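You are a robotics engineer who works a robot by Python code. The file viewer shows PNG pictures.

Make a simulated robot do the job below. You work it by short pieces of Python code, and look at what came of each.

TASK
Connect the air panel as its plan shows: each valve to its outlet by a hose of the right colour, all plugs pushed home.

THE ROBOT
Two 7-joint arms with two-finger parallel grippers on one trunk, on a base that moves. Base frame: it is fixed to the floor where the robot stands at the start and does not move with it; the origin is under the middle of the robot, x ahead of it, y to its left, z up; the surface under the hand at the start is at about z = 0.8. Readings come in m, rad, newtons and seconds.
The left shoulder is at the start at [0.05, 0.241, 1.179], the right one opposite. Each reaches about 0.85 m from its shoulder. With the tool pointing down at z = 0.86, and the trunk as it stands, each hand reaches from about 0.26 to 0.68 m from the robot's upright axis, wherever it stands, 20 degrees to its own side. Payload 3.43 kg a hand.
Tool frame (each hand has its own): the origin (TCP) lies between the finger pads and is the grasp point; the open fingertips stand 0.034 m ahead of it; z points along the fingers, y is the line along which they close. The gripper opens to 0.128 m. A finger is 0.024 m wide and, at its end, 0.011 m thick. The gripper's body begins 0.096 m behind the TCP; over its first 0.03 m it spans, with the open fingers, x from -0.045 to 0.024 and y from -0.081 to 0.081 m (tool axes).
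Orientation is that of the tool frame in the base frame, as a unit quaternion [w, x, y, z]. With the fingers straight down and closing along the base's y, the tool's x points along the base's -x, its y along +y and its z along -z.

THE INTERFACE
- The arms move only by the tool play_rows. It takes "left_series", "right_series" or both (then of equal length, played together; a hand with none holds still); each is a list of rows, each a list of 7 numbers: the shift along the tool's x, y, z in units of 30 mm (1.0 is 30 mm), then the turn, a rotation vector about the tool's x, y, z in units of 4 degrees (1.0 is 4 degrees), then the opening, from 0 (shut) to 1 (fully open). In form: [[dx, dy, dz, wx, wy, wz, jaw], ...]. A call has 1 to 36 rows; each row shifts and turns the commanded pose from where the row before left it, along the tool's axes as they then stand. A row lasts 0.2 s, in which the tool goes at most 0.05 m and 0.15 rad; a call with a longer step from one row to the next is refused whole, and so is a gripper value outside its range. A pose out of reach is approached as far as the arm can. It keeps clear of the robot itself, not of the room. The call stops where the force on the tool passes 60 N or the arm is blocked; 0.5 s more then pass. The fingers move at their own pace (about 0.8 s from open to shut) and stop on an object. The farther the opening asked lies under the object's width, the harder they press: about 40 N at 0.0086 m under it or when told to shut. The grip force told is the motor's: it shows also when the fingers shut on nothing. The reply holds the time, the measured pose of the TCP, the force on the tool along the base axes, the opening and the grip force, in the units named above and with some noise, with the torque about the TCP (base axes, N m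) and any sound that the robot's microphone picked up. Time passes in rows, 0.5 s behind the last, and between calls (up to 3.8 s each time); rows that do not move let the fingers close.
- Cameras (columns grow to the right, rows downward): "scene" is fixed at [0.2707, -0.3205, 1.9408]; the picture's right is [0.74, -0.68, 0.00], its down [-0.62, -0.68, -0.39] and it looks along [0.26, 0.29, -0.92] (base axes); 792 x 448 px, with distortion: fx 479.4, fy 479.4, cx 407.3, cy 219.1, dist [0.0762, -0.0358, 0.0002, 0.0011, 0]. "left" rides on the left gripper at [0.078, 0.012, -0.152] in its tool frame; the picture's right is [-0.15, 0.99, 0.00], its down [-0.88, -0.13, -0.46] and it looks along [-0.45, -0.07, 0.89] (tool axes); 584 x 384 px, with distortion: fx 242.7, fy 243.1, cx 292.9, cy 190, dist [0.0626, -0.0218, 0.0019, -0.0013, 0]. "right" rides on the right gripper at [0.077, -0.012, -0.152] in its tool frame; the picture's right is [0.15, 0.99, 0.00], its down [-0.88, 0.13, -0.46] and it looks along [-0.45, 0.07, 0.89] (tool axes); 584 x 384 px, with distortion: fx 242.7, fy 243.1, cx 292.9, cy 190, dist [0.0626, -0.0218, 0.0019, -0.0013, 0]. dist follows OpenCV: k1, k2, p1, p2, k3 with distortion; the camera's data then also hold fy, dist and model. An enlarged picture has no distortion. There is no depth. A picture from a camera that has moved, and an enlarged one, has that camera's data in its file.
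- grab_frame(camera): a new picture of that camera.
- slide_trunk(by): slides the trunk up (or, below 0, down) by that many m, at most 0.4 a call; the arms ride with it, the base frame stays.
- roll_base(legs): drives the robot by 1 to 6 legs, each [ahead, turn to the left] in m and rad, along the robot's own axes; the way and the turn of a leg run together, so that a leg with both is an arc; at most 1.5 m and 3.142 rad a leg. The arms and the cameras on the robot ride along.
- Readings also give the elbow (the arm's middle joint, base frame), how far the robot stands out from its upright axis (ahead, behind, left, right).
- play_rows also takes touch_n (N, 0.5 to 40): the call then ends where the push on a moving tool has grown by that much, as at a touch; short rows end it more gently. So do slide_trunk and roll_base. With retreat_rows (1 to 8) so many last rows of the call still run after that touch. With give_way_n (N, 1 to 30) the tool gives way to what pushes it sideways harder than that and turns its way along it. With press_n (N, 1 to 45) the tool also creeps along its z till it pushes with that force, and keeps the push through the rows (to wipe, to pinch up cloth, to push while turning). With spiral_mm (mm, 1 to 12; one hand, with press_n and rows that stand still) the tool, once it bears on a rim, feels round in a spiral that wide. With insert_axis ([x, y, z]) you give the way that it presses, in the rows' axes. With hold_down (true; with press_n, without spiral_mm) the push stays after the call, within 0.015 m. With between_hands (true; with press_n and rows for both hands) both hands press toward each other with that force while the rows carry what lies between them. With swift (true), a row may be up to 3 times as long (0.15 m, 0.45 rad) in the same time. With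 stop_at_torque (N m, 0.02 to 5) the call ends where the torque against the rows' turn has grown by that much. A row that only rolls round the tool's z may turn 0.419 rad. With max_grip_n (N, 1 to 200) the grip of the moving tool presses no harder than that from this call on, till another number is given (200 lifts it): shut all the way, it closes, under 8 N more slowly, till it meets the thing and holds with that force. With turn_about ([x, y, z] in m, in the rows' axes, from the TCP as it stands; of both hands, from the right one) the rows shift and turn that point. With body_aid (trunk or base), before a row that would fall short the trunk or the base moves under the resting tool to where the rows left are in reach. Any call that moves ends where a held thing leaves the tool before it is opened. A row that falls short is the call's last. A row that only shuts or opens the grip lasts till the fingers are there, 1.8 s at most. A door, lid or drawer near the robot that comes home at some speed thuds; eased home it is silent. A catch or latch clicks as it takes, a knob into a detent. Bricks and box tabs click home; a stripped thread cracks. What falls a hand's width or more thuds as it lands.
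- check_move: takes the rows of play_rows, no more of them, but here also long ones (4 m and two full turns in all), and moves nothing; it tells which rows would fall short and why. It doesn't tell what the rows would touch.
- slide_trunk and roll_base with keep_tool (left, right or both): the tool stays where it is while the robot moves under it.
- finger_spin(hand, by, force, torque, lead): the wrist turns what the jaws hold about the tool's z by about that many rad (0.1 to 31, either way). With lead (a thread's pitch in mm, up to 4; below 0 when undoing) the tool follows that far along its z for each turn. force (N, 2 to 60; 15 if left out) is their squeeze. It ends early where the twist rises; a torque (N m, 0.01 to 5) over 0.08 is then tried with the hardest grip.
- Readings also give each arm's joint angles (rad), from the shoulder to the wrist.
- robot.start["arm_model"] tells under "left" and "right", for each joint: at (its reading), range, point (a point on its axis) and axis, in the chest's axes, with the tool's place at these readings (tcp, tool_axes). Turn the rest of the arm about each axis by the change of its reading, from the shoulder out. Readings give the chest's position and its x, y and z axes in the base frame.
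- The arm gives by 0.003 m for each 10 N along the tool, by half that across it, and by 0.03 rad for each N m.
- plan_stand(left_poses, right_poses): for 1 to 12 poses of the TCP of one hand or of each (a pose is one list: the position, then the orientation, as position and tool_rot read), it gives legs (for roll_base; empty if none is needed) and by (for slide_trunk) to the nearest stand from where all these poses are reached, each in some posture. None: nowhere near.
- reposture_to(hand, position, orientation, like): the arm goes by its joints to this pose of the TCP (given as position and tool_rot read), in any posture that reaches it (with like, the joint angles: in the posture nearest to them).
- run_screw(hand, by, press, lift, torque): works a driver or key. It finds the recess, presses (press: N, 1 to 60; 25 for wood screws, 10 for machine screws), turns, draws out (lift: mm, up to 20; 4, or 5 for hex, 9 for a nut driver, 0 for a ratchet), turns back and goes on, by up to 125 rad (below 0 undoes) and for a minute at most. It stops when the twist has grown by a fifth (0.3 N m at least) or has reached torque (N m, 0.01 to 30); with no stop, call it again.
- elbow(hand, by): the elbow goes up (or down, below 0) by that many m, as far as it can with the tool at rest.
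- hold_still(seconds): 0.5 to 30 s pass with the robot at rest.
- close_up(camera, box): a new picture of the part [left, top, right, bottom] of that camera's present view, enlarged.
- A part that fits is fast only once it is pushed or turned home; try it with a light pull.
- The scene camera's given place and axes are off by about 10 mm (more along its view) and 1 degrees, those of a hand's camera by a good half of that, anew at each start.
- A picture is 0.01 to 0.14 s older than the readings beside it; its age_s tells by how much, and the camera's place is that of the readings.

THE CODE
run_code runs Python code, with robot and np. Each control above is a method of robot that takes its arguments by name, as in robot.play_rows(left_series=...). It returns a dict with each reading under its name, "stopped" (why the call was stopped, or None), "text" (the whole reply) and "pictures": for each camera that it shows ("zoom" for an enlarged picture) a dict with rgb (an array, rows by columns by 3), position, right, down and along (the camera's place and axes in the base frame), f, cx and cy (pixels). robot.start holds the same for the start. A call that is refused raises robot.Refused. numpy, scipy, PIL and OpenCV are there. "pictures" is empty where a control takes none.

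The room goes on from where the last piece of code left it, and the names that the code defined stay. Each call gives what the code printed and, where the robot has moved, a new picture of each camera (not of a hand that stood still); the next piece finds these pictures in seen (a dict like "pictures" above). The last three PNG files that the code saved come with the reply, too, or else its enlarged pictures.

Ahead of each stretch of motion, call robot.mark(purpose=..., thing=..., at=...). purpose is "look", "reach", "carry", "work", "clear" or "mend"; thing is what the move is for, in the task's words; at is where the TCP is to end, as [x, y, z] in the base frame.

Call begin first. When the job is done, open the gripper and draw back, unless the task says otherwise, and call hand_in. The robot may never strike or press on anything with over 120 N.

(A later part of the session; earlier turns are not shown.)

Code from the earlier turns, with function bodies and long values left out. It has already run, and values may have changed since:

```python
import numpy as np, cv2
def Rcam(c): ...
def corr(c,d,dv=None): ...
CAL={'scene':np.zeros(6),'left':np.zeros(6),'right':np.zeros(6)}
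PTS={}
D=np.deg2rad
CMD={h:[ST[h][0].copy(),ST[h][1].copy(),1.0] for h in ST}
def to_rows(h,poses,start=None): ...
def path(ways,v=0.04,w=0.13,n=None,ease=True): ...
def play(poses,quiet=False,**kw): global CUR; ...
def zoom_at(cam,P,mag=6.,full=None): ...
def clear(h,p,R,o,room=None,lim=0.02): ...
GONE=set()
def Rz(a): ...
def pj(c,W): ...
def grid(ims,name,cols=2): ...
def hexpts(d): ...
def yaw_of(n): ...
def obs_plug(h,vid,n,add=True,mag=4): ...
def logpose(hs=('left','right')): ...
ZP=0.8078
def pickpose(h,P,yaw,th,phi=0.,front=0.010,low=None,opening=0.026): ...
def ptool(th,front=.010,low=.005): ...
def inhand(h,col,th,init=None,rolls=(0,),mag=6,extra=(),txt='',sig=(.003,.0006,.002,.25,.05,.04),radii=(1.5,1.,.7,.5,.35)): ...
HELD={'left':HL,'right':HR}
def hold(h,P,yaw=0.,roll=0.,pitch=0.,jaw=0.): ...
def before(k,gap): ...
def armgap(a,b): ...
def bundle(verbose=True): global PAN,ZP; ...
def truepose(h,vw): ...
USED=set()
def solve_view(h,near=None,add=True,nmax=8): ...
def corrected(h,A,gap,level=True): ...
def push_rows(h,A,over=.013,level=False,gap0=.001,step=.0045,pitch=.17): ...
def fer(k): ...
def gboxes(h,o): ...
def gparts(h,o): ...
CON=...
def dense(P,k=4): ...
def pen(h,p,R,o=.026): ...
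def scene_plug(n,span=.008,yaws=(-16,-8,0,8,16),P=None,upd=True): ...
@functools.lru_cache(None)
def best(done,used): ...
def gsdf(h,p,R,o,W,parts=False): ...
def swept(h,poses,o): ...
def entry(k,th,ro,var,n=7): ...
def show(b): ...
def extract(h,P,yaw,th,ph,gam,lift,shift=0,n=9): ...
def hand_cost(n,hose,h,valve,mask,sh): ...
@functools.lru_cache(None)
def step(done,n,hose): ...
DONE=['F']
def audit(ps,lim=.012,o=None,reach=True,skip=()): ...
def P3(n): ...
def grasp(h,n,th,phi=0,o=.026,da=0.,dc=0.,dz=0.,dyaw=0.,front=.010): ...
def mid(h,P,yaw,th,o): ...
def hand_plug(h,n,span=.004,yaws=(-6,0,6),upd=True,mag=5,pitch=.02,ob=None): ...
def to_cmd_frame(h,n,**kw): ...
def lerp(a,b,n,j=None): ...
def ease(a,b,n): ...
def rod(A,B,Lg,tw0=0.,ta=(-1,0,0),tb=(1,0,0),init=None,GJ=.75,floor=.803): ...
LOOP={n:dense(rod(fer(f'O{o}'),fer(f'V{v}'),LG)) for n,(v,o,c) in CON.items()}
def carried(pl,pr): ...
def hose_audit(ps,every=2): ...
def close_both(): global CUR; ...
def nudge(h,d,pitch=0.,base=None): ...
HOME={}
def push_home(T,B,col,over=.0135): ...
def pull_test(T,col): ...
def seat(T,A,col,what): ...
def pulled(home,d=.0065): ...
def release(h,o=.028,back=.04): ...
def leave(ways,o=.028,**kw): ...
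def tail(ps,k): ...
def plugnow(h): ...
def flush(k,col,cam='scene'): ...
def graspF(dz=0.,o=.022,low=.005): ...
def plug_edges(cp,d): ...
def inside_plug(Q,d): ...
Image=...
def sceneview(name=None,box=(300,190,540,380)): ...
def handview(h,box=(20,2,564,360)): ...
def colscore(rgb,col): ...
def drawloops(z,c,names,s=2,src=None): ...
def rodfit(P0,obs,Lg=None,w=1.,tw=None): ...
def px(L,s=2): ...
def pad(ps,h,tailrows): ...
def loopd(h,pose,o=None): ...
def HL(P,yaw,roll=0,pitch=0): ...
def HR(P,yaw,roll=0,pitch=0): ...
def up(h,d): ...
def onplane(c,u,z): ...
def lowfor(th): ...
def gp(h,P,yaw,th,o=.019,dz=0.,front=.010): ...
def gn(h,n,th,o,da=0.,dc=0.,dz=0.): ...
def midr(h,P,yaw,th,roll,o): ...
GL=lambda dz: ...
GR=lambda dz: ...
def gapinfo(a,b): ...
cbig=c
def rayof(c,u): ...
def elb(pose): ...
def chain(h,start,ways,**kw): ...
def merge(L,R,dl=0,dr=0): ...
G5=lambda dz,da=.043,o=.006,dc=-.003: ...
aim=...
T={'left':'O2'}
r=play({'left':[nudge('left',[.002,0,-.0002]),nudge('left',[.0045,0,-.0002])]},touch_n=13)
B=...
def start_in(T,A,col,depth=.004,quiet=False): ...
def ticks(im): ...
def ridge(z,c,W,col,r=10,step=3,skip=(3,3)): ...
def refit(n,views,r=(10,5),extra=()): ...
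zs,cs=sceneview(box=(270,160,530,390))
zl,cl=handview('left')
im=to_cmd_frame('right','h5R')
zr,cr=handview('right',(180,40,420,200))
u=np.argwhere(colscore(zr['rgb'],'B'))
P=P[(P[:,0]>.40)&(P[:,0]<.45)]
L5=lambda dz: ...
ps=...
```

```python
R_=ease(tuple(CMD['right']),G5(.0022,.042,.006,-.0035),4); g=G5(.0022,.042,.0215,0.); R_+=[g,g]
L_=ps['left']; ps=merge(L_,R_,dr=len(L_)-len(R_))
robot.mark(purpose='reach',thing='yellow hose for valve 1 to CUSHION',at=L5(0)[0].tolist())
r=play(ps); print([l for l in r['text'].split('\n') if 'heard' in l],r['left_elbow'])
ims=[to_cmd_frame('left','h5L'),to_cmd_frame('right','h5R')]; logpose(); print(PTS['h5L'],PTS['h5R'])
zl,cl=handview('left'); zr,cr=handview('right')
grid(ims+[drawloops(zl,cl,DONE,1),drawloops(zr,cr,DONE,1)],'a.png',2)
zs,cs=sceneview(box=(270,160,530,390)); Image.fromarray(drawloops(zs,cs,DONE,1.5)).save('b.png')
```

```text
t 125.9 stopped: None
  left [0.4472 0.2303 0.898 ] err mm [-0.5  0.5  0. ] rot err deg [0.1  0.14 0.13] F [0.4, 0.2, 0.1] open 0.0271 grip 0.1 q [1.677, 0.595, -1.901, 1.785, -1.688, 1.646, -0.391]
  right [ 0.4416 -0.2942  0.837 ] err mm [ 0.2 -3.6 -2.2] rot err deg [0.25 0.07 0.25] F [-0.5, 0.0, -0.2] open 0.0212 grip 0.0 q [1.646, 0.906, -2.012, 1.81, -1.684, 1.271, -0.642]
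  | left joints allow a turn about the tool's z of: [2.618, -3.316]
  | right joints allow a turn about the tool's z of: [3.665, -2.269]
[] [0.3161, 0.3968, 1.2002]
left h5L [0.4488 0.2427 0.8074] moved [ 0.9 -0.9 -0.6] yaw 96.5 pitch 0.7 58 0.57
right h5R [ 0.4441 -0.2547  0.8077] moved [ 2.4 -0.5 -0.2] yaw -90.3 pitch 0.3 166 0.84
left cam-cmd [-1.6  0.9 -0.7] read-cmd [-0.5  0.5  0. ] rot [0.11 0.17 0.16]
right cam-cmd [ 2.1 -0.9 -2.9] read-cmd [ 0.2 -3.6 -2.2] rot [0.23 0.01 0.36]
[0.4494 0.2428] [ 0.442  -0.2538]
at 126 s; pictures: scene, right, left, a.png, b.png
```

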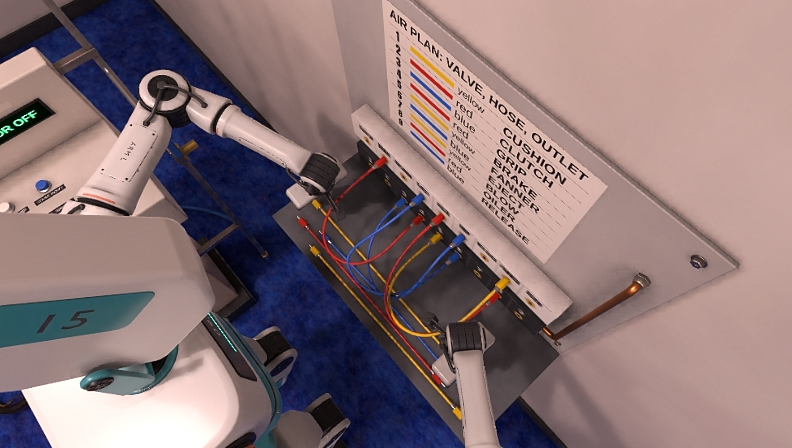

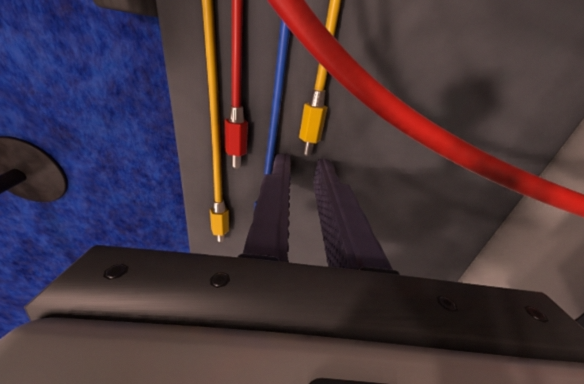

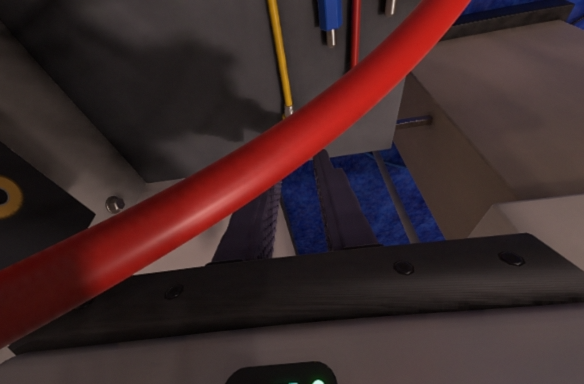

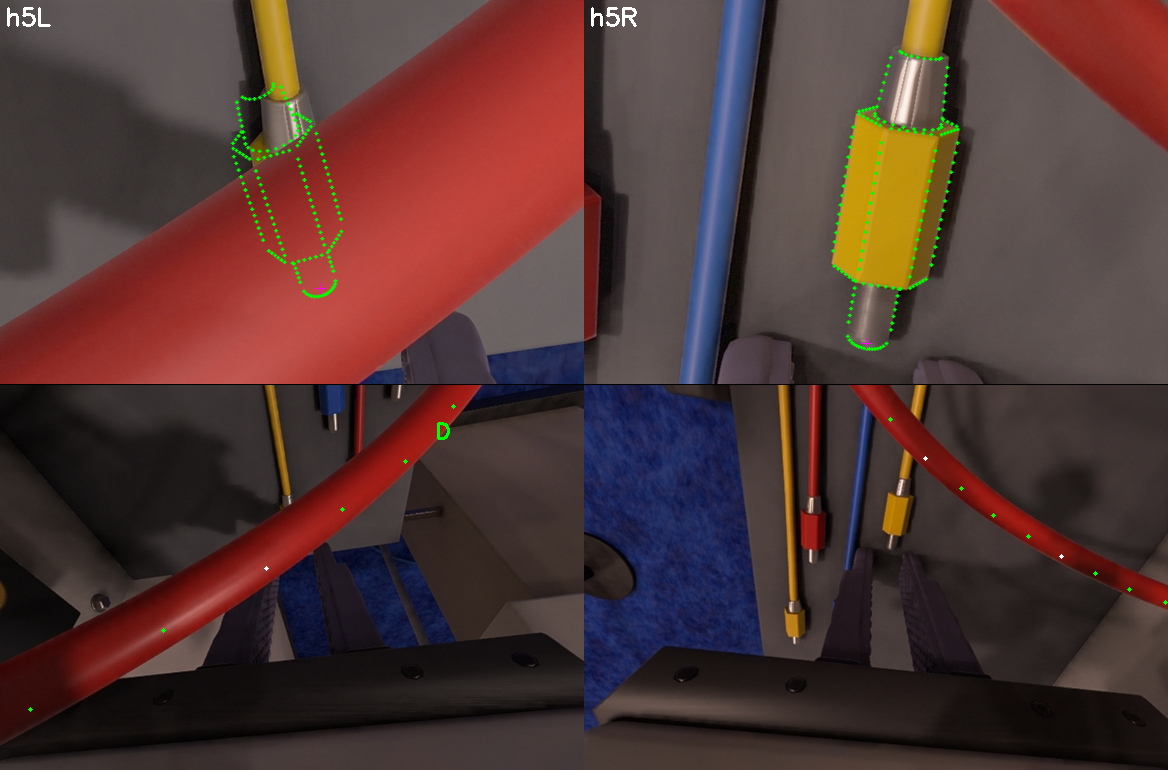

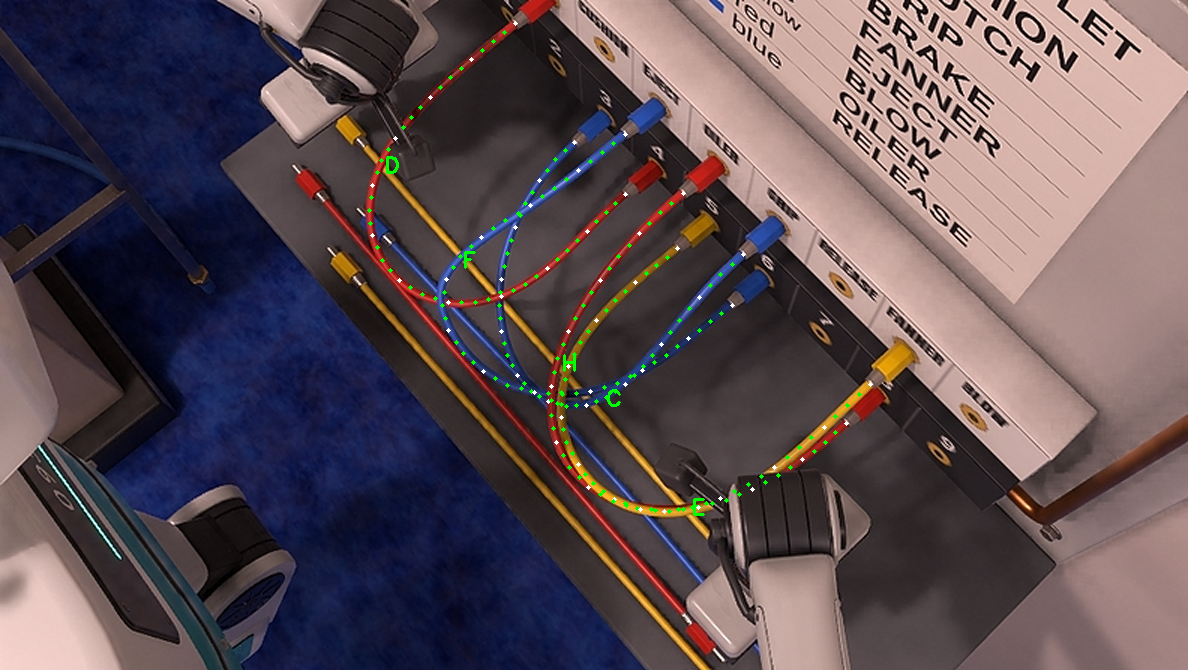

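```python
z=zoom_at('left',np.r_[.4478,.2436,ZP],5); c=corr(z,CAL['left'])
m=colscore(z['rgb'],'Y'); u=np.argwhere(m); u=u[u[:,0]<u[:,0].min()+70]; W=np.array([onplane(c,x[::-1],.808) for x in u[::5]]); print('hose x by hand camera',W.mean(0).round(4))
dx=W[:,0].mean()-.4476; print(dx)
if abs(dx)<.003: PTS['h5L'][0]+=dx
gL=L5(-.0002); gR=G5(.002,0.,.0215,0.)
robot.mark(purpose='reach',thing='yellow hose for valve 1 to CUSHION',at=gL[0].tolist())
r=play({'left':ease(tuple(CMD['left']),gL,4),'right':ease(tuple(CMD['right']),gR,4)})
if max(np.abs(r[h+'_contact_force']).max() for h in('left','right'))<6 and not r['stopped']:
    r=close_both()
    HELD['left'],a=inhand('left','Y',D(22),rolls=(0,D(30))); HELD['right'],b=inhand('right','Y',D(6),rolls=(0,D(30)))
    grid([a,b],'a.png',2)
print([l for l in r['text'].split('\n') if 'heard' in l])
zs,cs=sceneview(box=(270,160,530,390)); Image.fromarray(drawloops(zs,cs,DONE,1.5)).save('b.png')
```

```text
hose x by hand camera [0.4463 0.2114 0.808 ]
-0.001325062976489877
t 127.2 stopped: None
  left [0.4465 0.2277 0.838 ] err mm [-1.5 -1.2  0.2] rot err deg [-0.06  0.01 -0.06] F [0.0, 0.0, 0.4] open 0.0271 grip 0.0 q [1.557, 0.555, -1.953, 1.717, -1.789, 1.546, -0.37]
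  right [ 0.4427 -0.2509  0.8357] err mm [ 0.7 -2.6 -3.3] rot err deg [0.25 0.07 0.08] F [-0.4, -0.9, -0.7] open 0.0212 grip 0.1 q [1.623, 0.799, -1.998, 1.806, -1.682, 1.271, -0.538]
  | left joints allow a turn about the tool's z of: [2.618, -3.491]
  | right joints allow a turn about the tool's z of: [3.491, -2.443]
t 128.5 stopped: None
  left [0.4465 0.2277 0.8379] err mm [-1.5 -1.2  0.1] rot err deg [-0.06  0.01 -0.06] F [-0.5, -0.6, 0.0] open 0.0143 grip 40.0 q [1.557, 0.555, -1.953, 1.719, -1.789, 1.545, -0.37]
  right [ 0.4427 -0.2509  0.8358] err mm [ 0.7 -2.6 -3.2] rot err deg [ 0.49 -0.01  0.17] F [0.0, -0.6, 0.1] open 0.0144 grip 39.7 q [1.623, 0.803, -1.997, 1.808, -1.684, 1.267, -0.538]
  | left joints allow a turn about the tool's z of: [2.618, -3.491]
  | right joints allow a turn about the tool's z of: [3.491, -2.443]
left plug in tool [-4.   0.1 34.5] vs plan (a,side,up) [2.8 0.1 0.6] yaw 0.1 pitch -0.1 roll -0.1 127 0.94
right plug in tool [-3.2 -0.6 29.6] vs plan (a,side,up) [ 0.8 -0.6  1. ] yaw 0.3 pitch 1.5 roll -1.1 84 0.83
[]
at 129 s; pictures: scene, right, left, a.png, b.png
```

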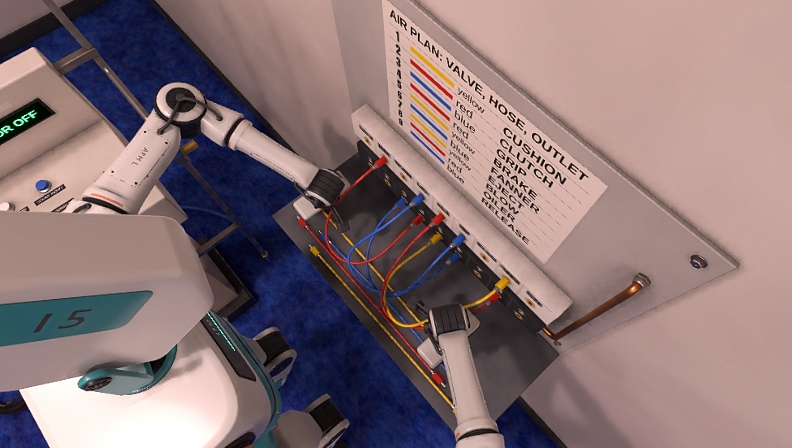

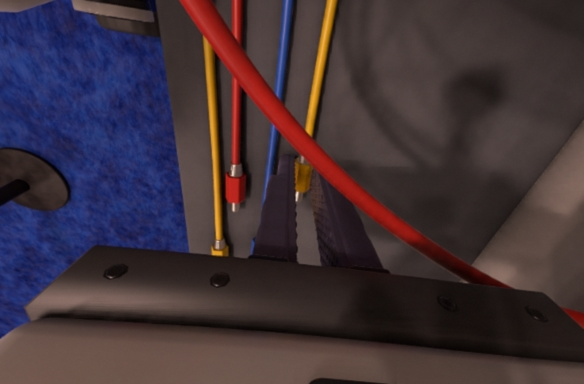

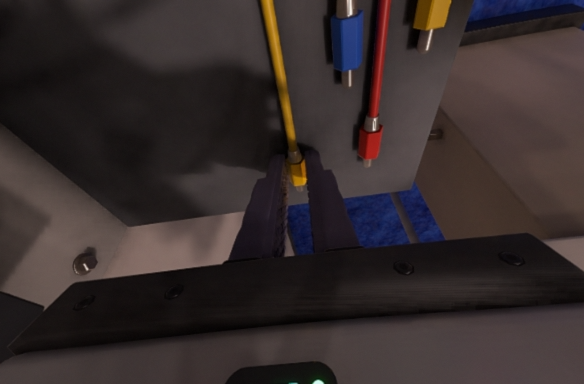

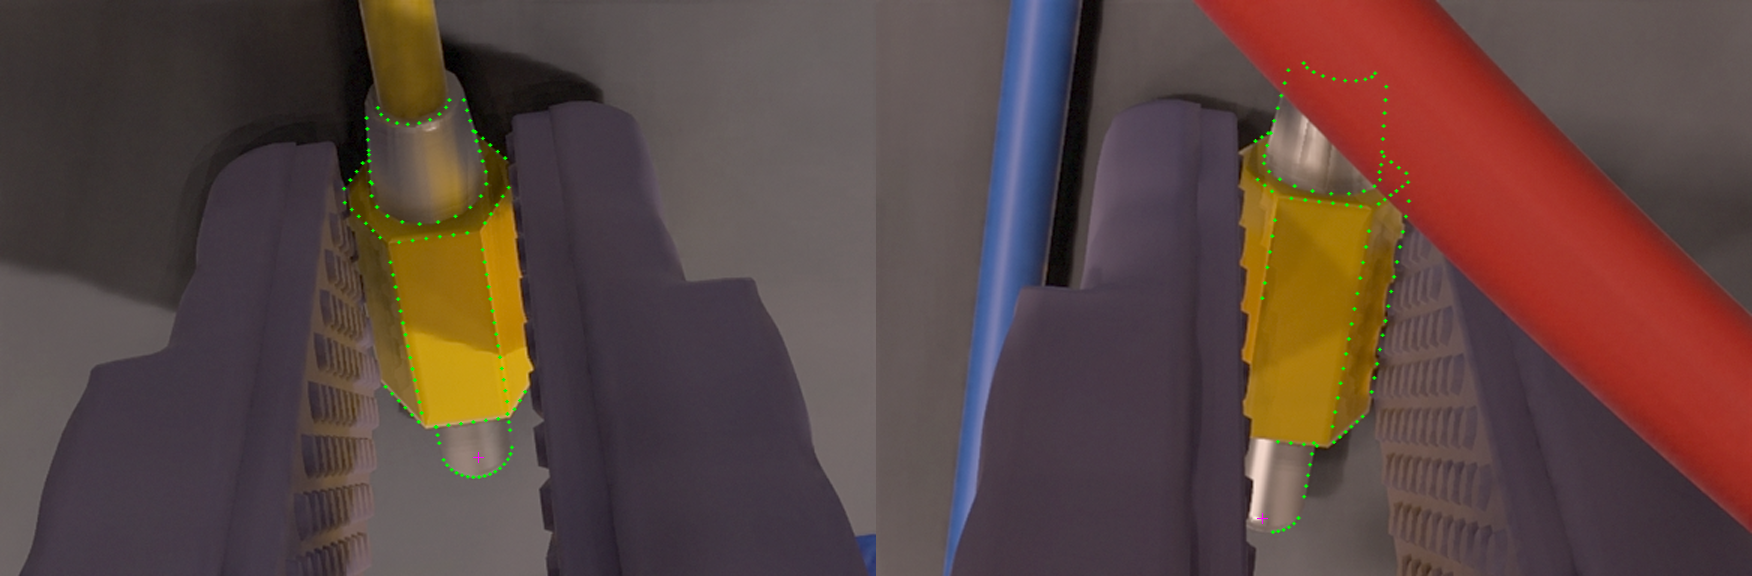

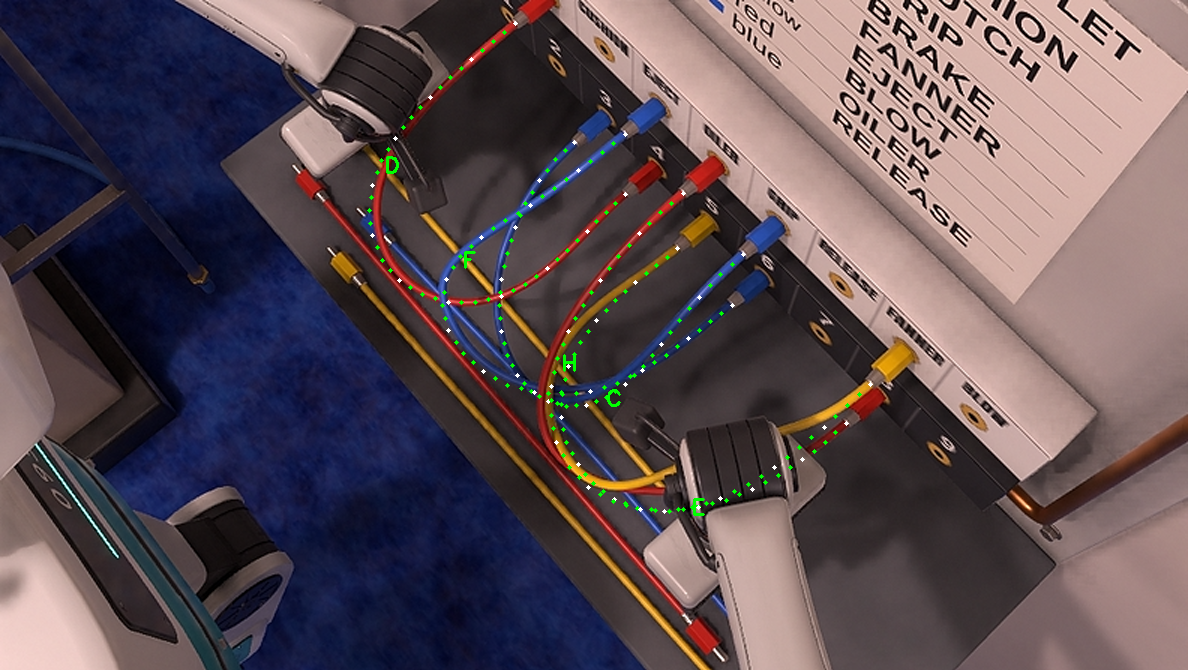

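```python
HELD['right'],b=inhand('right','Y',D(6),init=(HELD['right'][0],ptool(D(6))[1]),sig=(.003,.0006,.001,.1,.004,.02))
cL,yL=plugnow('left'); cR,yR=plugnow('right'); print(cL,yL,cR,yR,np.linalg.norm(cL-cR))
WL=[HL(cL+[0,-.003,.012],yL),HL(cL+[0,-.006,.045],yL),HL(cL+[0,-.007,.078],yL)]
WR=[HR(cR+[0,0,.010],yR,0,-8),HR(cR+[0,0,.04],yR,0,-10),HR(cR+[-.002,0,.068],yR,0,-10)]
ps=path({'left':WL,'right':WR},v=.028,w=.09); audit(ps)
for i in range(len(ps['left'])):
    c=[ps[h][i][0]+ps[h][i][1]@HELD[h][0] for h in('left','right')]; print(i,round(np.linalg.norm(c[0]-c[1]),4),c[1].round(3),loopd('left',ps['left'][i]),loopd('right',ps['right'][i]))
ps1=ps; keep={h:CMD[h] for h in CMD}
for h in ps: CMD[h]=list(ps[h][-1])
WL2=[HL((.44,.228,.888),76),HL((.445,.218,.89),60),HL((.46,.21,.90),45),HL((.48,.203,.915),32,4),HL((.505,.196,.93),18,5),HL((.525,.188,.931),8,3),HL((.542,.182,.928),2),HL(before('V1',.009),0)]
WR2=[HR((.395,-.25,.878),-78,0,-5),HR((.355,-.235,.90),-56),HR((.352,-.185,.975),-34),HR((.375,-.10,1.05),-16),HR((.42,-.01,1.07),-5,5),HR((.48,.05,1.058),0,10),HR((.53,.06,1.039),0,12),HR(before('O3',.009),0,12)]
ps=path({'left':WL2,'right':WR2},v=.04,w=.13); audit(ps)
for i in range(len(ps['left'])): print(i,'elbow',elb(ps['left'][i]),gapinfo(ps['left'][i],ps['right'][i])[0],loopd('left',ps['left'][i]),loopd('right',ps['right'][i]))
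hose_audit(ps,2)
for h in keep: CMD[h]=keep[h]
g=HL(before('V1',-.013),0); print(clear('left',g[0],g[1],.015,lim=.03),loopd('left',g)); g=HR(before('O3',-.013),0,12); print(clear('right',g[0],g[1],.015,lim=.03),loopd('right',g))
```

```text
right plug in tool [-3.1 -0.6 29.3] vs plan (a,side,up) [ 0.6 -0.6  1.3] yaw 0.5 pitch 0.5 roll -1.2 83 0.84
[0.448  0.2456 0.8073] 89.63096733936496 [ 0.4414 -0.2544  0.8103] -89.77732497478532 0.49998550136767056
left 6 rows; room {'finger-shelf': (2.7, 0)} loops {'D': (-10, 'stalk', 2)}
right 6 rows; room {'finger-shelf': (5.4, 0)} loops {'E': (-26, 'wrist', 0), 'H': (4, 'f3', 0)}
hand gap 0.216 at 0
every row is in reach
0 0.4993 [ 0.441 -0.254  0.811] {'D': {'cam': 13, 'stalk': -4, 'wrist': -6}} {'C': {'cam': 18}, 'E': {'body': 10, 'cam': 21, 'stalk': 4, 'wrist': -26}, 'H': {'f3': 4, 'body': 10}}
1 0.4978 [ 0.441 -0.254  0.816] {'D': {'body': 28, 'cam': 12, 'stalk': -8, 'wrist': -5}} {'C': {'cam': 32}, 'E': {'body': 13, 'cam': 16, 'stalk': -3, 'wrist': -13}, 'H': {'f3': 12, 'body': 17}}
2 0.4959 [ 0.441 -0.254  0.828] {'D': {'body': 23, 'cam': 10, 'stalk': -10, 'wrist': -2}} {'E': {'body': 10, 'cam': 20, 'stalk': 4, 'wrist': -6}, 'H': {'f3': 15, 'body': 29}}
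3 0.494 [ 0.441 -0.254  0.851] {'D': {'body': 18, 'cam': 16, 'stalk': 8, 'wrist': 5}} {'E': {'f3': 32, 'body': 2, 'stalk': 25, 'wrist': 2}, 'H': {'f1': 28, 'f3': 14}}
4 0.4932 [ 0.44  -0.254  0.87 ] {'D': {'body': 20, 'cam': 22, 'stalk': 27, 'wrist': 12}} {'E': {'f3': 20, 'body': -1, 'wrist': 15}, 'H': {'f1': 17, 'f3': 13}}
5 0.4931 [ 0.439 -0.254  0.878] {'D': {'body': 23, 'cam': 28, 'wrist': 17}} {'E': {'f3': 15, 'body': -1, 'wrist': 21}, 'H': {'f1': 16, 'f3': 14}}
left 19 rows; room {} loops {'D': (-6, 'body', 4)}
right 19 rows; room {} loops {'E': (-11, 'body', 1)}
hand gap 0.017 at 15
right hand would fall short: row 15, 16 (row 15: the arm would meet the other arm; short by 0.007 m and 0.017 rad; another posture of the arm reaches the last pose; with body_aid the robot looks for a place from which the rows are in reach)
0 elbow 79 (224, 'cam', 'cam') {'D': {'body': 16, 'wrist': 18}} {'E': {'f3': 11, 'body': -8, 'wrist': 23}, 'H': {'f1': 19, 'f3': 16}}
1 elbow 76 (211, 'cam', 'cam') {'D': {'f3': 31, 'body': 7, 'wrist': 23}} {'E': {'f3': 9, 'body': -11, 'wrist': 29}, 'H': {'f1': 25, 'f3': 21}}
2 elbow 74 (206, 'cam', 'cam') {'D': {'f3': 27, 'body': 0, 'wrist': 26}} {'E': {'f3': 13, 'body': -4}, 'H': {'f1': 32, 'f3': 26}}
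3 elbow 71 (206, 'cam', 'cam') {'D': {'f3': 25, 'body': -3, 'wrist': 29}} {'E': {'f3': 22, 'body': 8}}
4 elbow 69 (209, 'cam', 'cam') {'D': {'f3': 24, 'body': -6, 'wrist': 32}} {'E': {'f3': 30, 'body': 23}}
5 elbow 65 (214, 'cam', 'cam') {'D': {'f3': 23, 'body': -4}} {'E': {'f3': 30}}
6 elbow 61 (218, 'cam', 'body') {'D': {'f3': 23, 'body': -1}} {'E': {'f1': 28, 'f3': 22}}
7 elbow 57 (202, 'wrist', 'body') {'D': {'f3': 23, 'body': 4}} {'E': {'f1': 20}}
8 elbow 57 (182, 'wrist', 'body') {'D': {'f3': 22, 'body': 7}} {'E': {'f1': 24}}
9 elbow 59 (156, 'wrist', 'body') {'D': {'f3': 21, 'body': 9}} {}
10 elbow 63 (127, 'wrist', 'body') {'D': {'f3': 19, 'body': 11}} {}
11 elbow 64 (100, 'wrist', 'body') {'D': {'f3': 18, 'body': 15}} {}
12 elbow 62 (73, 'wrist', 'body') {'D': {'f3': 19, 'body': 21}} {}
13 elbow 58 (49, 'wrist', 'body') {'D': {'f3': 21, 'body': 25}} {}
14 elbow 54 (28, 'wrist', 'body') {'D': {'f3': 21, 'body': 25}} {}
15 elbow 48 (15, 'wrist', 'body') {'D': {'f3': 23, 'body': 26}} {}
16 elbow 41 (27, 'wrist', 'body') {'D': {'f3': 25, 'body': 25}} {}
17 elbow 38 (41, 'body', 'finger') {'D': {'f3': 28, 'body': 20}} {}
18 elbow 42 (42, 'body', 'finger') {'D': {'f3': 29, 'body': 15}} {}
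0 span 0.446 low [ 0.421 -0.009  0.844] mid [ 0.421 -0.009  0.844] minx 0.418 {'C': 0.052, 'E': 0.068, 'F': 0.057, 'H': 0.035, 'D': 0.056}
2 span 0.436 low [ 0.364 -0.006  0.844] mid [ 0.364 -0.006  0.844] minx 0.355 {'C': 0.074, 'E': 0.082, 'F': 0.083, 'H': 0.055, 'D': 0.055}
4 span 0.43 low [ 0.336 -0.003  0.858] mid [ 0.336 -0.003  0.858] minx 0.318 {'C': 0.087, 'E': 0.09, 'F': 0.093, 'H': 0.072, 'D': 0.05}
6 span 0.412 low [0.332 0.044 0.875] mid [0.315 0.007 0.878] minx 0.294 {'C': 0.102, 'E': 0.068, 'F': 0.095, 'H': 0.063, 'D': 0.048}
8 span 0.386 low [0.358 0.107 0.894] mid [0.299 0.024 0.906] minx 0.277 {'C': 0.105, 'E': 0.06, 'F': 0.098, 'H': 0.07, 'D': 0.046}
10 span 0.347 low [0.373 0.133 0.907] mid [0.29  0.046 0.932] minx 0.271 {'C': 0.108, 'E': 0.104, 'F': 0.107, 'H': 0.085, 'D': 0.047}
12 span 0.293 low [0.36  0.14  0.916] mid [0.287 0.075 0.942] minx 0.273 {'C': 0.129, 'E': 0.145, 'F': 0.102, 'H': 0.092, 'D': 0.054}
14 span 0.231 low [0.353 0.151 0.915] mid [0.296 0.1   0.941] minx 0.29 {'C': 0.134, 'E': 0.171, 'F': 0.06, 'H': 0.109, 'D': 0.066}
16 span 0.177 low [0.37  0.162 0.908] mid [0.322 0.105 0.937] minx 0.322 {'C': 0.126, 'E': 0.167, 'F': 0.048, 'H': 0.12, 'D': 0.063}
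18 span 0.163 low [0.395 0.159 0.904] mid [0.358 0.096 0.934] minx 0.358 {'C': 0.105, 'E': 0.145, 'F': 0.032, 'H': 0.118, 'D': 0.025}
{'finger-vblock': 5.2, 'lump-oblock': 18.8} {'D': {'f3': 31, 'body': 8}}
{'finger-oblock': 2.8, 'lump-wall': 15.6, 'wrist-wall': 25.7} {}
at 129 s; pictures: scene, 1441_zoom.png
```

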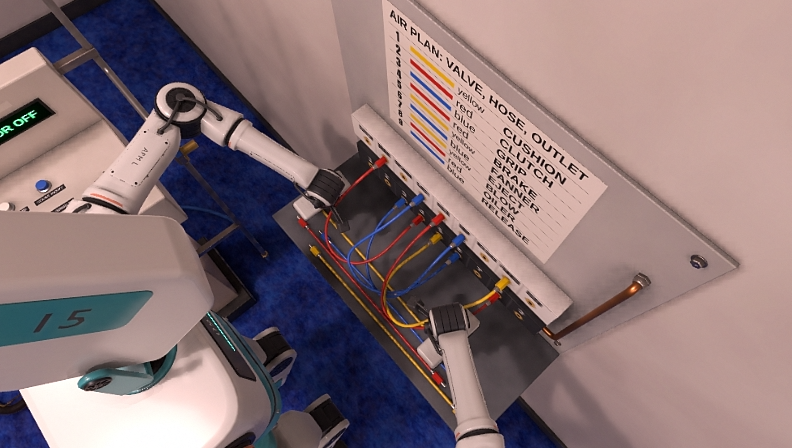

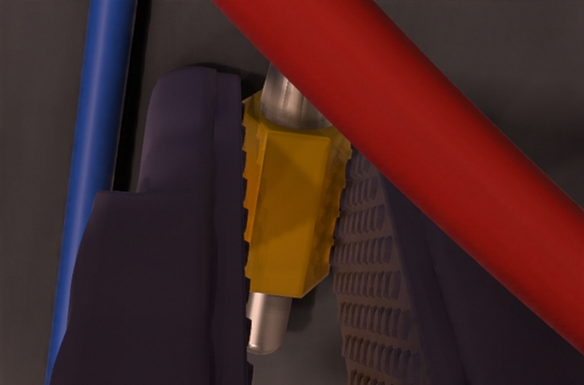

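```python
WL=[HL(cL+[0,-.003,.012],yL),HL(cL+[0,-.007,.046],yL),HL(cL+[0,-.012,.088],yL)]
WR=[HR(cR+[0,0,.011],yR,0,-10),HR(cR+[-.002,-.001,.04],yR,0,-14),HR(cR+[-.012,-.004,.07],yR,0,-14)]
ps1=path({'left':WL,'right':WR},v=.028,w=.10)
for i in range(len(ps1['left'])):
    c=[ps1[h][i][0]+ps1[h][i][1]@HELD[h][0] for h in('left','right')]; print(i,round(np.linalg.norm(c[0]-c[1]),4),loopd('left',ps1['left'][i]),loopd('right',ps1['right'][i]))
keep={h:CMD[h] for h in CMD}
for h in ps1: CMD[h]=list(ps1[h][-1])
WL2=[HL((.438,.226,.908),78),HL((.44,.218,.915),60),HL((.458,.212,.918),44),HL((.48,.207,.924),30),HL((.505,.199,.931),16),HL((.525,.189,.932),7),HL((.542,.182,.928),2),HL(before('V1',.009),0)]
WR2=[HR((.385,-.258,.89),-80,0,-10),HR((.348,-.245,.915),-58,0,-4),HR((.348,-.195,.985),-34),HR((.372,-.115,1.055),-16,4),HR((.415,-.035,1.072),-5,12),HR((.47,.03,1.064),0,19),HR((.525,.057,1.042),0,20),HR(before('O3',.009),0,20)]
ps2=path({'left':WL2,'right':WR2},v=.04,w=.13); audit(ps2,reach=False)
for h in keep: CMD[h]=keep[h]
both={h:ps1[h]+ps2[h] for h in ps1}; print(robot.check_move(**{h+'_series':to_rows(h,both[h]) for h in both})['text'])
for i in range(len(ps2['left'])): print(i,'elbow',elb(ps2['left'][i]),gapinfo(ps2['left'][i],ps2['right'][i])[0],loopd('left',ps2['left'][i]),loopd('right',ps2['right'][i]))
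hose_audit({h:ps2[h][:8] for h in ps2},1)
robot.mark(purpose='carry',thing='yellow hose to valve 1 and CUSHION',at=WL2[-1][0].tolist())
r=play(ps1); print([l for l in r['text'].split('\n') if 'heard' in l])
zl,cl=handview('left'); zr,cr=handview('right')
grid([drawloops(zl,cl,DONE,1.3),drawloops(zr,cr,DONE,1.3)],'a.png',2)
zs,cs=sceneview(box=(270,160,530,390)); Image.fromarray(drawloops(zs,cs,DONE,1.5)).save('b.png')
```

```text
0 0.4993 {'D': {'cam': 13, 'stalk': -4, 'wrist': -6}} {'C': {'cam': 20}, 'E': {'body': 11, 'cam': 20, 'stalk': 3, 'wrist': -25}, 'H': {'f3': 5, 'body': 11}}
1 0.4977 {'D': {'body': 28, 'cam': 12, 'stalk': -8, 'wrist': -5}} {'E': {'body': 15, 'cam': 14, 'stalk': -4, 'wrist': -8}, 'H': {'f3': 14, 'body': 18}}
2 0.4957 {'D': {'body': 22, 'cam': 10, 'stalk': -8, 'wrist': -2}} {'E': {'body': 16, 'cam': 17, 'stalk': 9, 'wrist': 4}, 'H': {'f3': 19}}
3 0.4938 {'D': {'body': 17, 'cam': 18, 'stalk': 13, 'wrist': 6}} {'E': {'body': 14, 'cam': 30, 'wrist': 10}, 'H': {'f1': 28, 'f3': 20}}
4 0.4929 {'D': {'body': 19, 'cam': 30, 'wrist': 15}} {'E': {'f3': 29, 'body': 13, 'wrist': 23}, 'H': {'f1': 24, 'f3': 21}}
5 0.4925 {'D': {'body': 22, 'wrist': 21}} {'E': {'f3': 27, 'body': 13, 'wrist': 29}, 'H': {'f1': 25, 'f3': 24}}
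left 19 rows; room {} loops {'D': (7, 'body', 2)}
right 19 rows; room {} loops {'E': (5, 'body', 1)}
hand gap 0.041 at 17
every row is in reach
0 elbow 83 (239, 'cam', 'cam') {'D': {'body': 17, 'wrist': 26}} {'E': {'f3': 26, 'body': 7}, 'H': {'f1': 31, 'f3': 30}}
1 elbow 78 (230, 'cam', 'cam') {'D': {'body': 11}} {'E': {'f3': 29, 'body': 5}}
2 elbow 75 (226, 'cam', 'cam') {'D': {'body': 7}} {'E': {'body': 18}}
3 elbow 71 (225, 'cam', 'cam') {'D': {'f3': 32, 'body': 10}} {'E': {'body': 30}}
4 elbow 67 (226, 'cam', 'cam') {'D': {'f3': 31, 'body': 15}} {}
5 elbow 63 (228, 'cam', 'cam') {'D': {'f3': 31, 'body': 19}} {}
6 elbow 59 (231, 'cam', 'cam') {'D': {'f3': 30, 'body': 21}} {}
7 elbow 55 (216, 'wrist', 'body') {'D': {'f3': 30, 'body': 22}} {'E': {'f1': 28}}
8 elbow 51 (199, 'wrist', 'body') {'D': {'f3': 30, 'body': 24}} {'E': {'f1': 30}}
9 elbow 46 (182, 'wrist', 'body') {'D': {'f3': 30, 'body': 25}} {}
10 elbow 42 (162, 'wrist', 'body') {'D': {'f3': 31, 'body': 27}} {}
11 elbow 37 (144, 'wrist', 'body') {'D': {'f3': 31, 'body': 29}} {}
12 elbow 33 (126, 'wrist', 'body') {'D': {'body': 31}} {}
13 elbow 30 (108, 'wrist', 'body') {'D': {'body': 32}} {}
14 elbow 31 (88, 'wrist', 'body') {'D': {'f3': 31, 'body': 31}} {}
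15 elbow 32 (65, 'body', 'finger') {'D': {'f3': 30, 'body': 29}} {'F': {'f1': 27}}
16 elbow 35 (47, 'body', 'finger') {'D': {'f3': 28, 'body': 25}} {'F': {'f1': 28}}
17 elbow 39 (41, 'body', 'finger') {'D': {'f3': 28, 'body': 19}} {}
18 elbow 42 (43, 'body', 'finger') {'D': {'f3': 29, 'body': 15}} {}
0 span 0.448 low [ 0.415 -0.013  0.861] mid [ 0.415 -0.013  0.861] minx 0.408 {'C': 0.036, 'E': 0.056, 'F': 0.047, 'H': 0.028, 'D': 0.039}
1 span 0.446 low [ 0.382 -0.013  0.868] mid [ 0.382 -0.013  0.868] minx 0.372 {'C': 0.043, 'E': 0.059, 'F': 0.055, 'H': 0.038, 'D': 0.031}
2 span 0.444 low [ 0.363 -0.012  0.877] mid [ 0.363 -0.012  0.877] minx 0.349 {'C': 0.053, 'E': 0.066, 'F': 0.059, 'H': 0.05, 'D': 0.024}
3 span 0.442 low [ 0.35  -0.01   0.885] mid [ 0.35  -0.01   0.885] minx 0.33 {'C': 0.063, 'E': 0.075, 'F': 0.063, 'H': 0.064, 'D': 0.023}
4 span 0.438 low [ 0.339 -0.008  0.891] mid [ 0.339 -0.008  0.891] minx 0.316 {'C': 0.073, 'E': 0.083, 'F': 0.067, 'H': 0.073, 'D': 0.023}
5 span 0.431 low [0.336 0.016 0.896] mid [ 0.329 -0.004  0.897] minx 0.306 {'C': 0.083, 'E': 0.081, 'F': 0.072, 'H': 0.077, 'D': 0.027}
6 span 0.421 low [0.336 0.04  0.902] mid [0.32  0.002 0.904] minx 0.296 {'C': 0.094, 'E': 0.07, 'F': 0.076, 'H': 0.075, 'D': 0.029}
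7 span 0.41 low [0.351 0.083 0.908] mid [0.312 0.01  0.913] minx 0.288 {'C': 0.105, 'E': 0.063, 'F': 0.08, 'H': 0.077, 'D': 0.031}
t 130.2 stopped: None
  left [0.4471 0.2181 0.9266] err mm [-0.9  1.2  0.8] rot err deg [-0.09  0.09 -0.04] F [0.2, 0.4, 0.1] open 0.0143 grip 39.6 q [1.702, 0.572, -1.852, 1.785, -1.648, 1.7, -0.382]
  right [ 0.4319 -0.2625  0.9068] err mm [ 1.8 -2.8 -2.8] rot err deg [0.26 0.04 0.16] F [-0.5, 0.4, 0.0] open 0.0144 grip 39.7 q [1.695, 1.058, -1.861, 1.895, -1.461, 1.271, -0.763]
  | left joints allow a turn about the tool's z of: [2.618, -3.316]
  | right joints allow a turn about the tool's z of: [3.84, -2.094]
[]
at 130 s; pictures: scene, right, left, a.png, b.png
```

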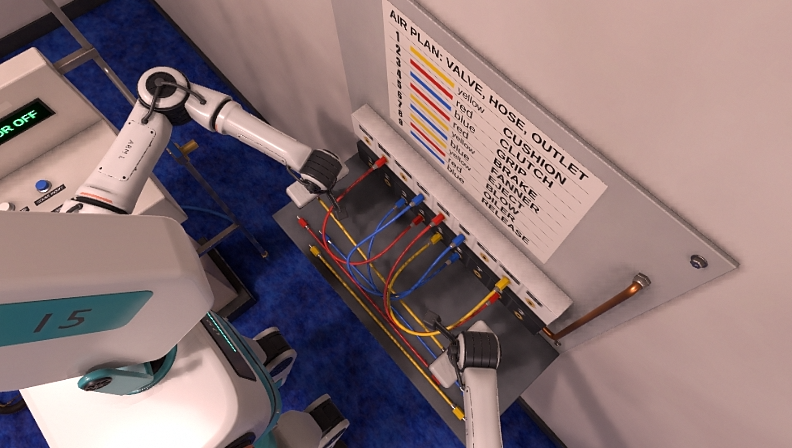

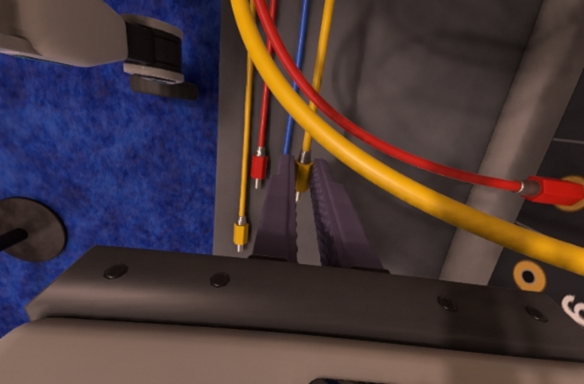

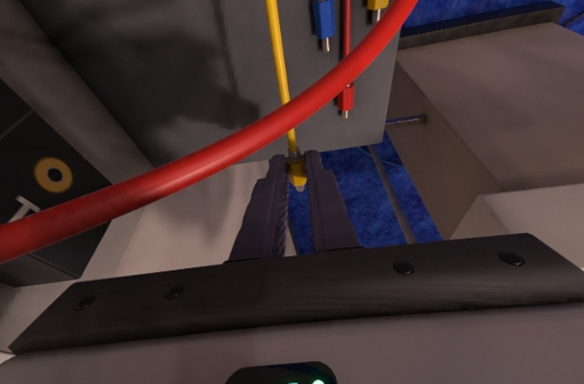

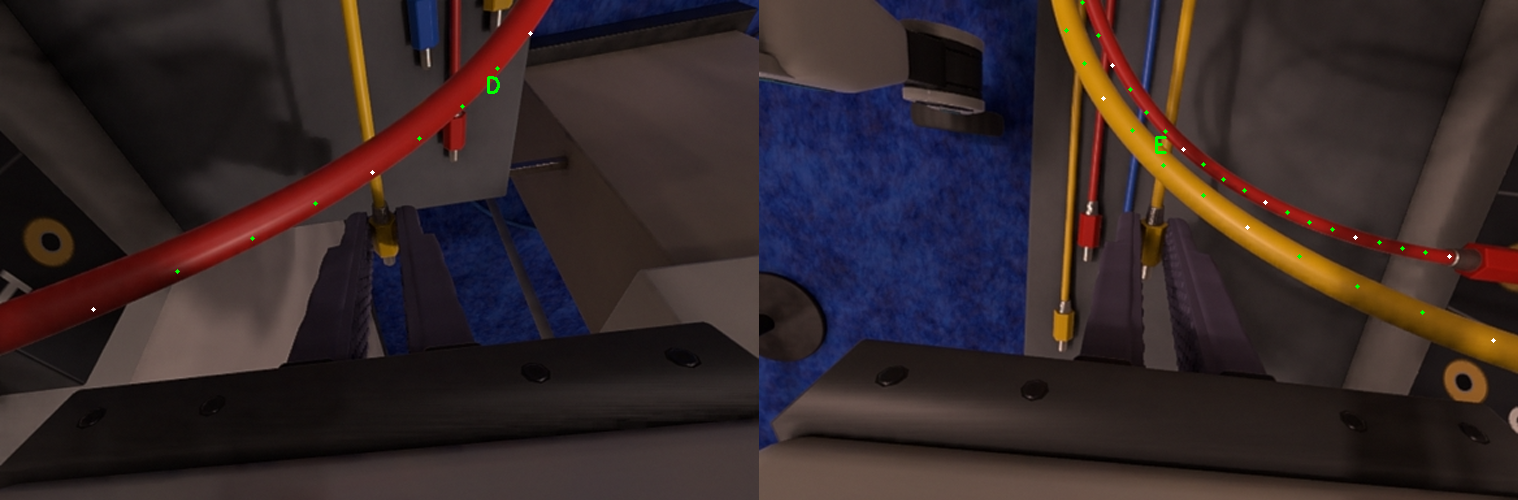

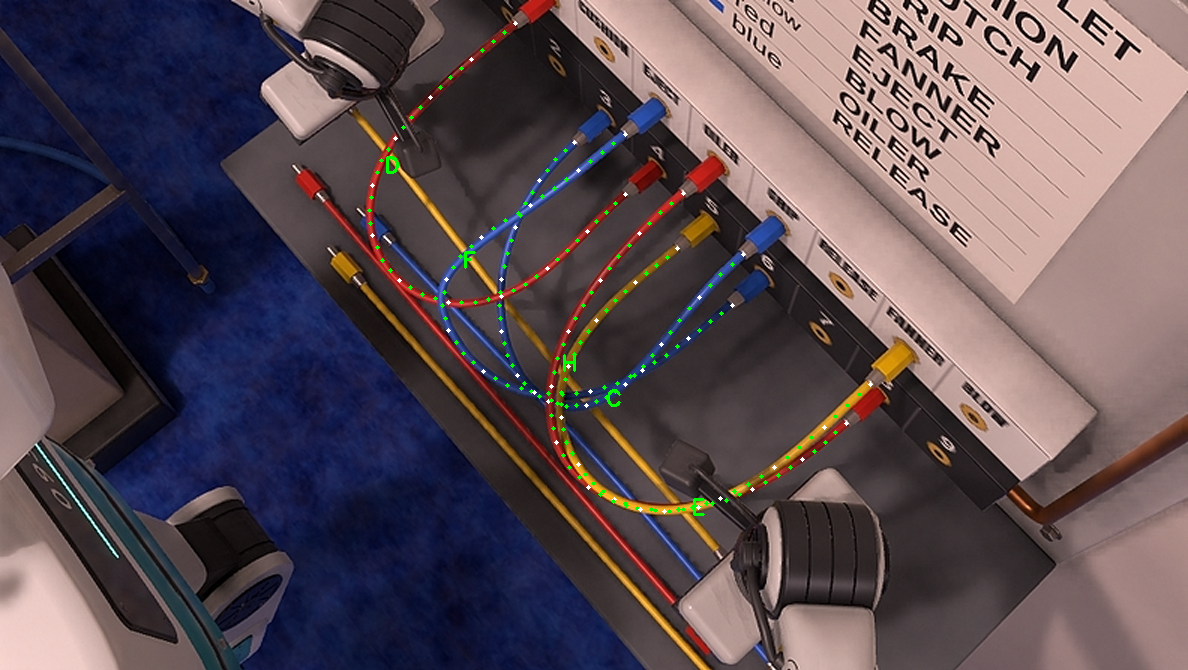

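```python
zl,cl=handview('left',(330,90,520,270)); im=cv2.resize((255*(zl['rgb']/255.)**.6).astype(np.uint8),None,fx=2,fy=2,interpolation=cv2.INTER_CUBIC)
for P,col in(((.262,.538),(0,255,0)),((.262,.50),(255,255,0)),((.26,.58),(0,255,255))):
    for zz in np.arange(.1,.9,.05):
        v=pj(cl,np.array([[*P,zz]]))[0]*2; cv2.circle(im,(int(v[0]),int(v[1])),2,col,-1)
for nm,u in(('tip',(795,772)),('lowbracket',(703,668))):
    for zz in np.arange(0,.7,.1):
        v=pj(cl,onplane(cbig,px(u),zz)[None])[0]*2; cv2.circle(im,(int(v[0]),int(v[1])),4,(255,0,255),1); cv2.putText(im,f'{zz:.1f}',(int(v[0])+5,int(v[1])-4),0,.45,(255,255,255),1)
Image.fromarray(im).save('p1.png')
```

```text
at 130 s; pictures: p1.png
```

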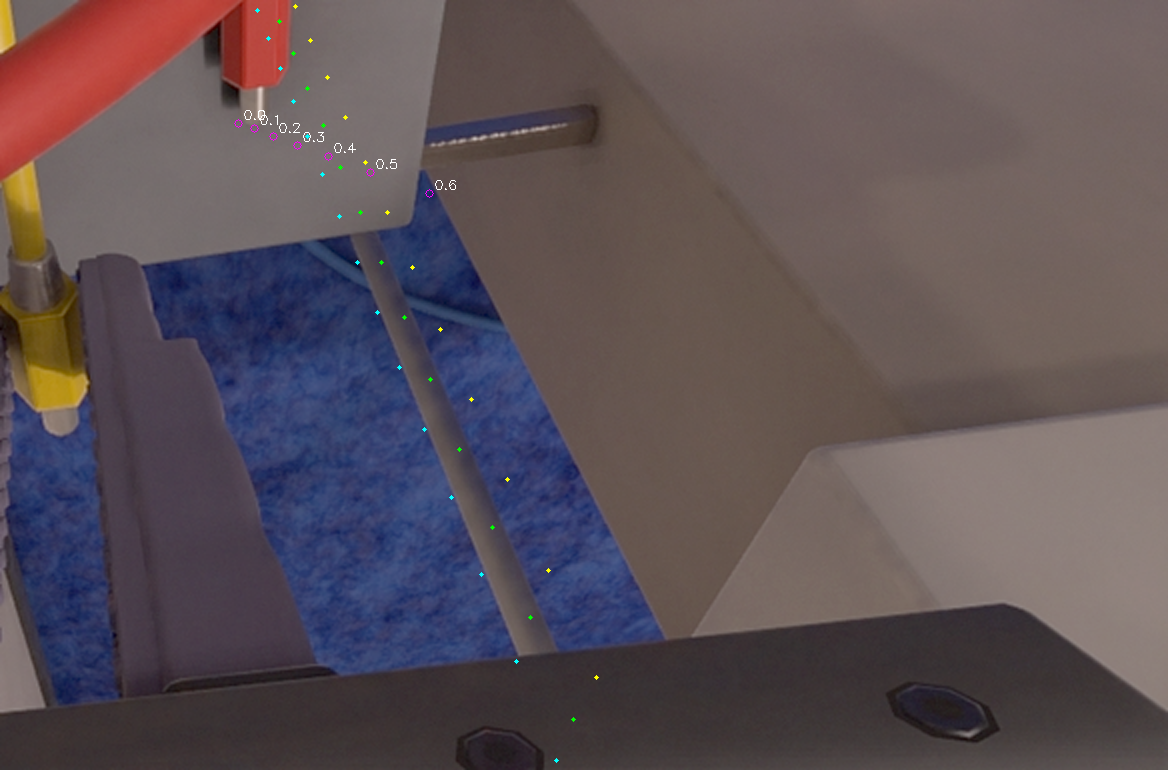

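```python
PIPE=np.array([.262,.546])
r=play(ps2); print([l for l in r['text'].split('\n') if 'heard' in l],r['left_elbow'])
HELD['right'],b=inhand('right','Y',D(6),init=HELD['right'],sig=(.003,.0006,.001,.1,.01,.02))
AL=aim('left','V1','Y'); AR=aim('right','O3','Y'); grid(AL['ims']+AR['ims'],'a.png')
zs,cs=sceneview(box=(250,130,530,380)); Image.fromarray(drawloops(zs,cs,DONE,1.5)).save('b.png')
```

```text
t 134.5 stopped: None
  left [0.5375 0.1808 0.9567] err mm [-0.9  0.1  0.6] rot err deg [-0.11 -0.16  0.04] F [-0.7, -0.1, -0.3] open 0.0143 grip 39.8 q [1.775, 0.724, -1.85, 1.833, -1.82, 1.223, -1.97]
  right [0.5477 0.0507 1.0627] err mm [-1.6 -0.9 -0.2] rot err deg [-0.05 -0.12  0.33] F [-0.3, 0.1, 0.7] open 0.0144 grip 40.3 q [1.772, 0.166, -1.553, 1.173, -1.307, 1.346, -2.11]
  | left joints allow a turn about the tool's z of: [1.047, -5.061]
  | right joints allow a turn about the tool's z of: [5.585, -0.873]
[] [0.2897, 0.4308, 1.2262]
right plug in tool [-2.9 -0.6 29.3] vs plan (a,side,up) [ 0.4 -0.6  1.3] yaw -0.5 pitch 0.3 roll -0.4 112 0.8
left V1 rings 1 0.13 true-cmd [-0.8 -0.1  0.2] | tip-socket hand [-10.3   0.1   0.3] both [-9.5 -0.1 -0.5] axis deg [-0.  -0.7] inl 0.88 0.71 moved in hand [ 0.3 -0.  -0.4]
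right O3 rings 2 0.56 true-cmd [-1.3 -0.7 -1.2] | tip-socket hand [-10.5  -0.9  -1.4] both [-10.5  -0.9  -1.4] axis deg [-0.6 -0.2] inl 0.81 0.81 moved in hand [ 0.1  0.  -0.1]
   (hand camera only) [-10.5  -0.9  -1.4]
at 134 s; pictures: scene, right, left, a.png, b.png
```

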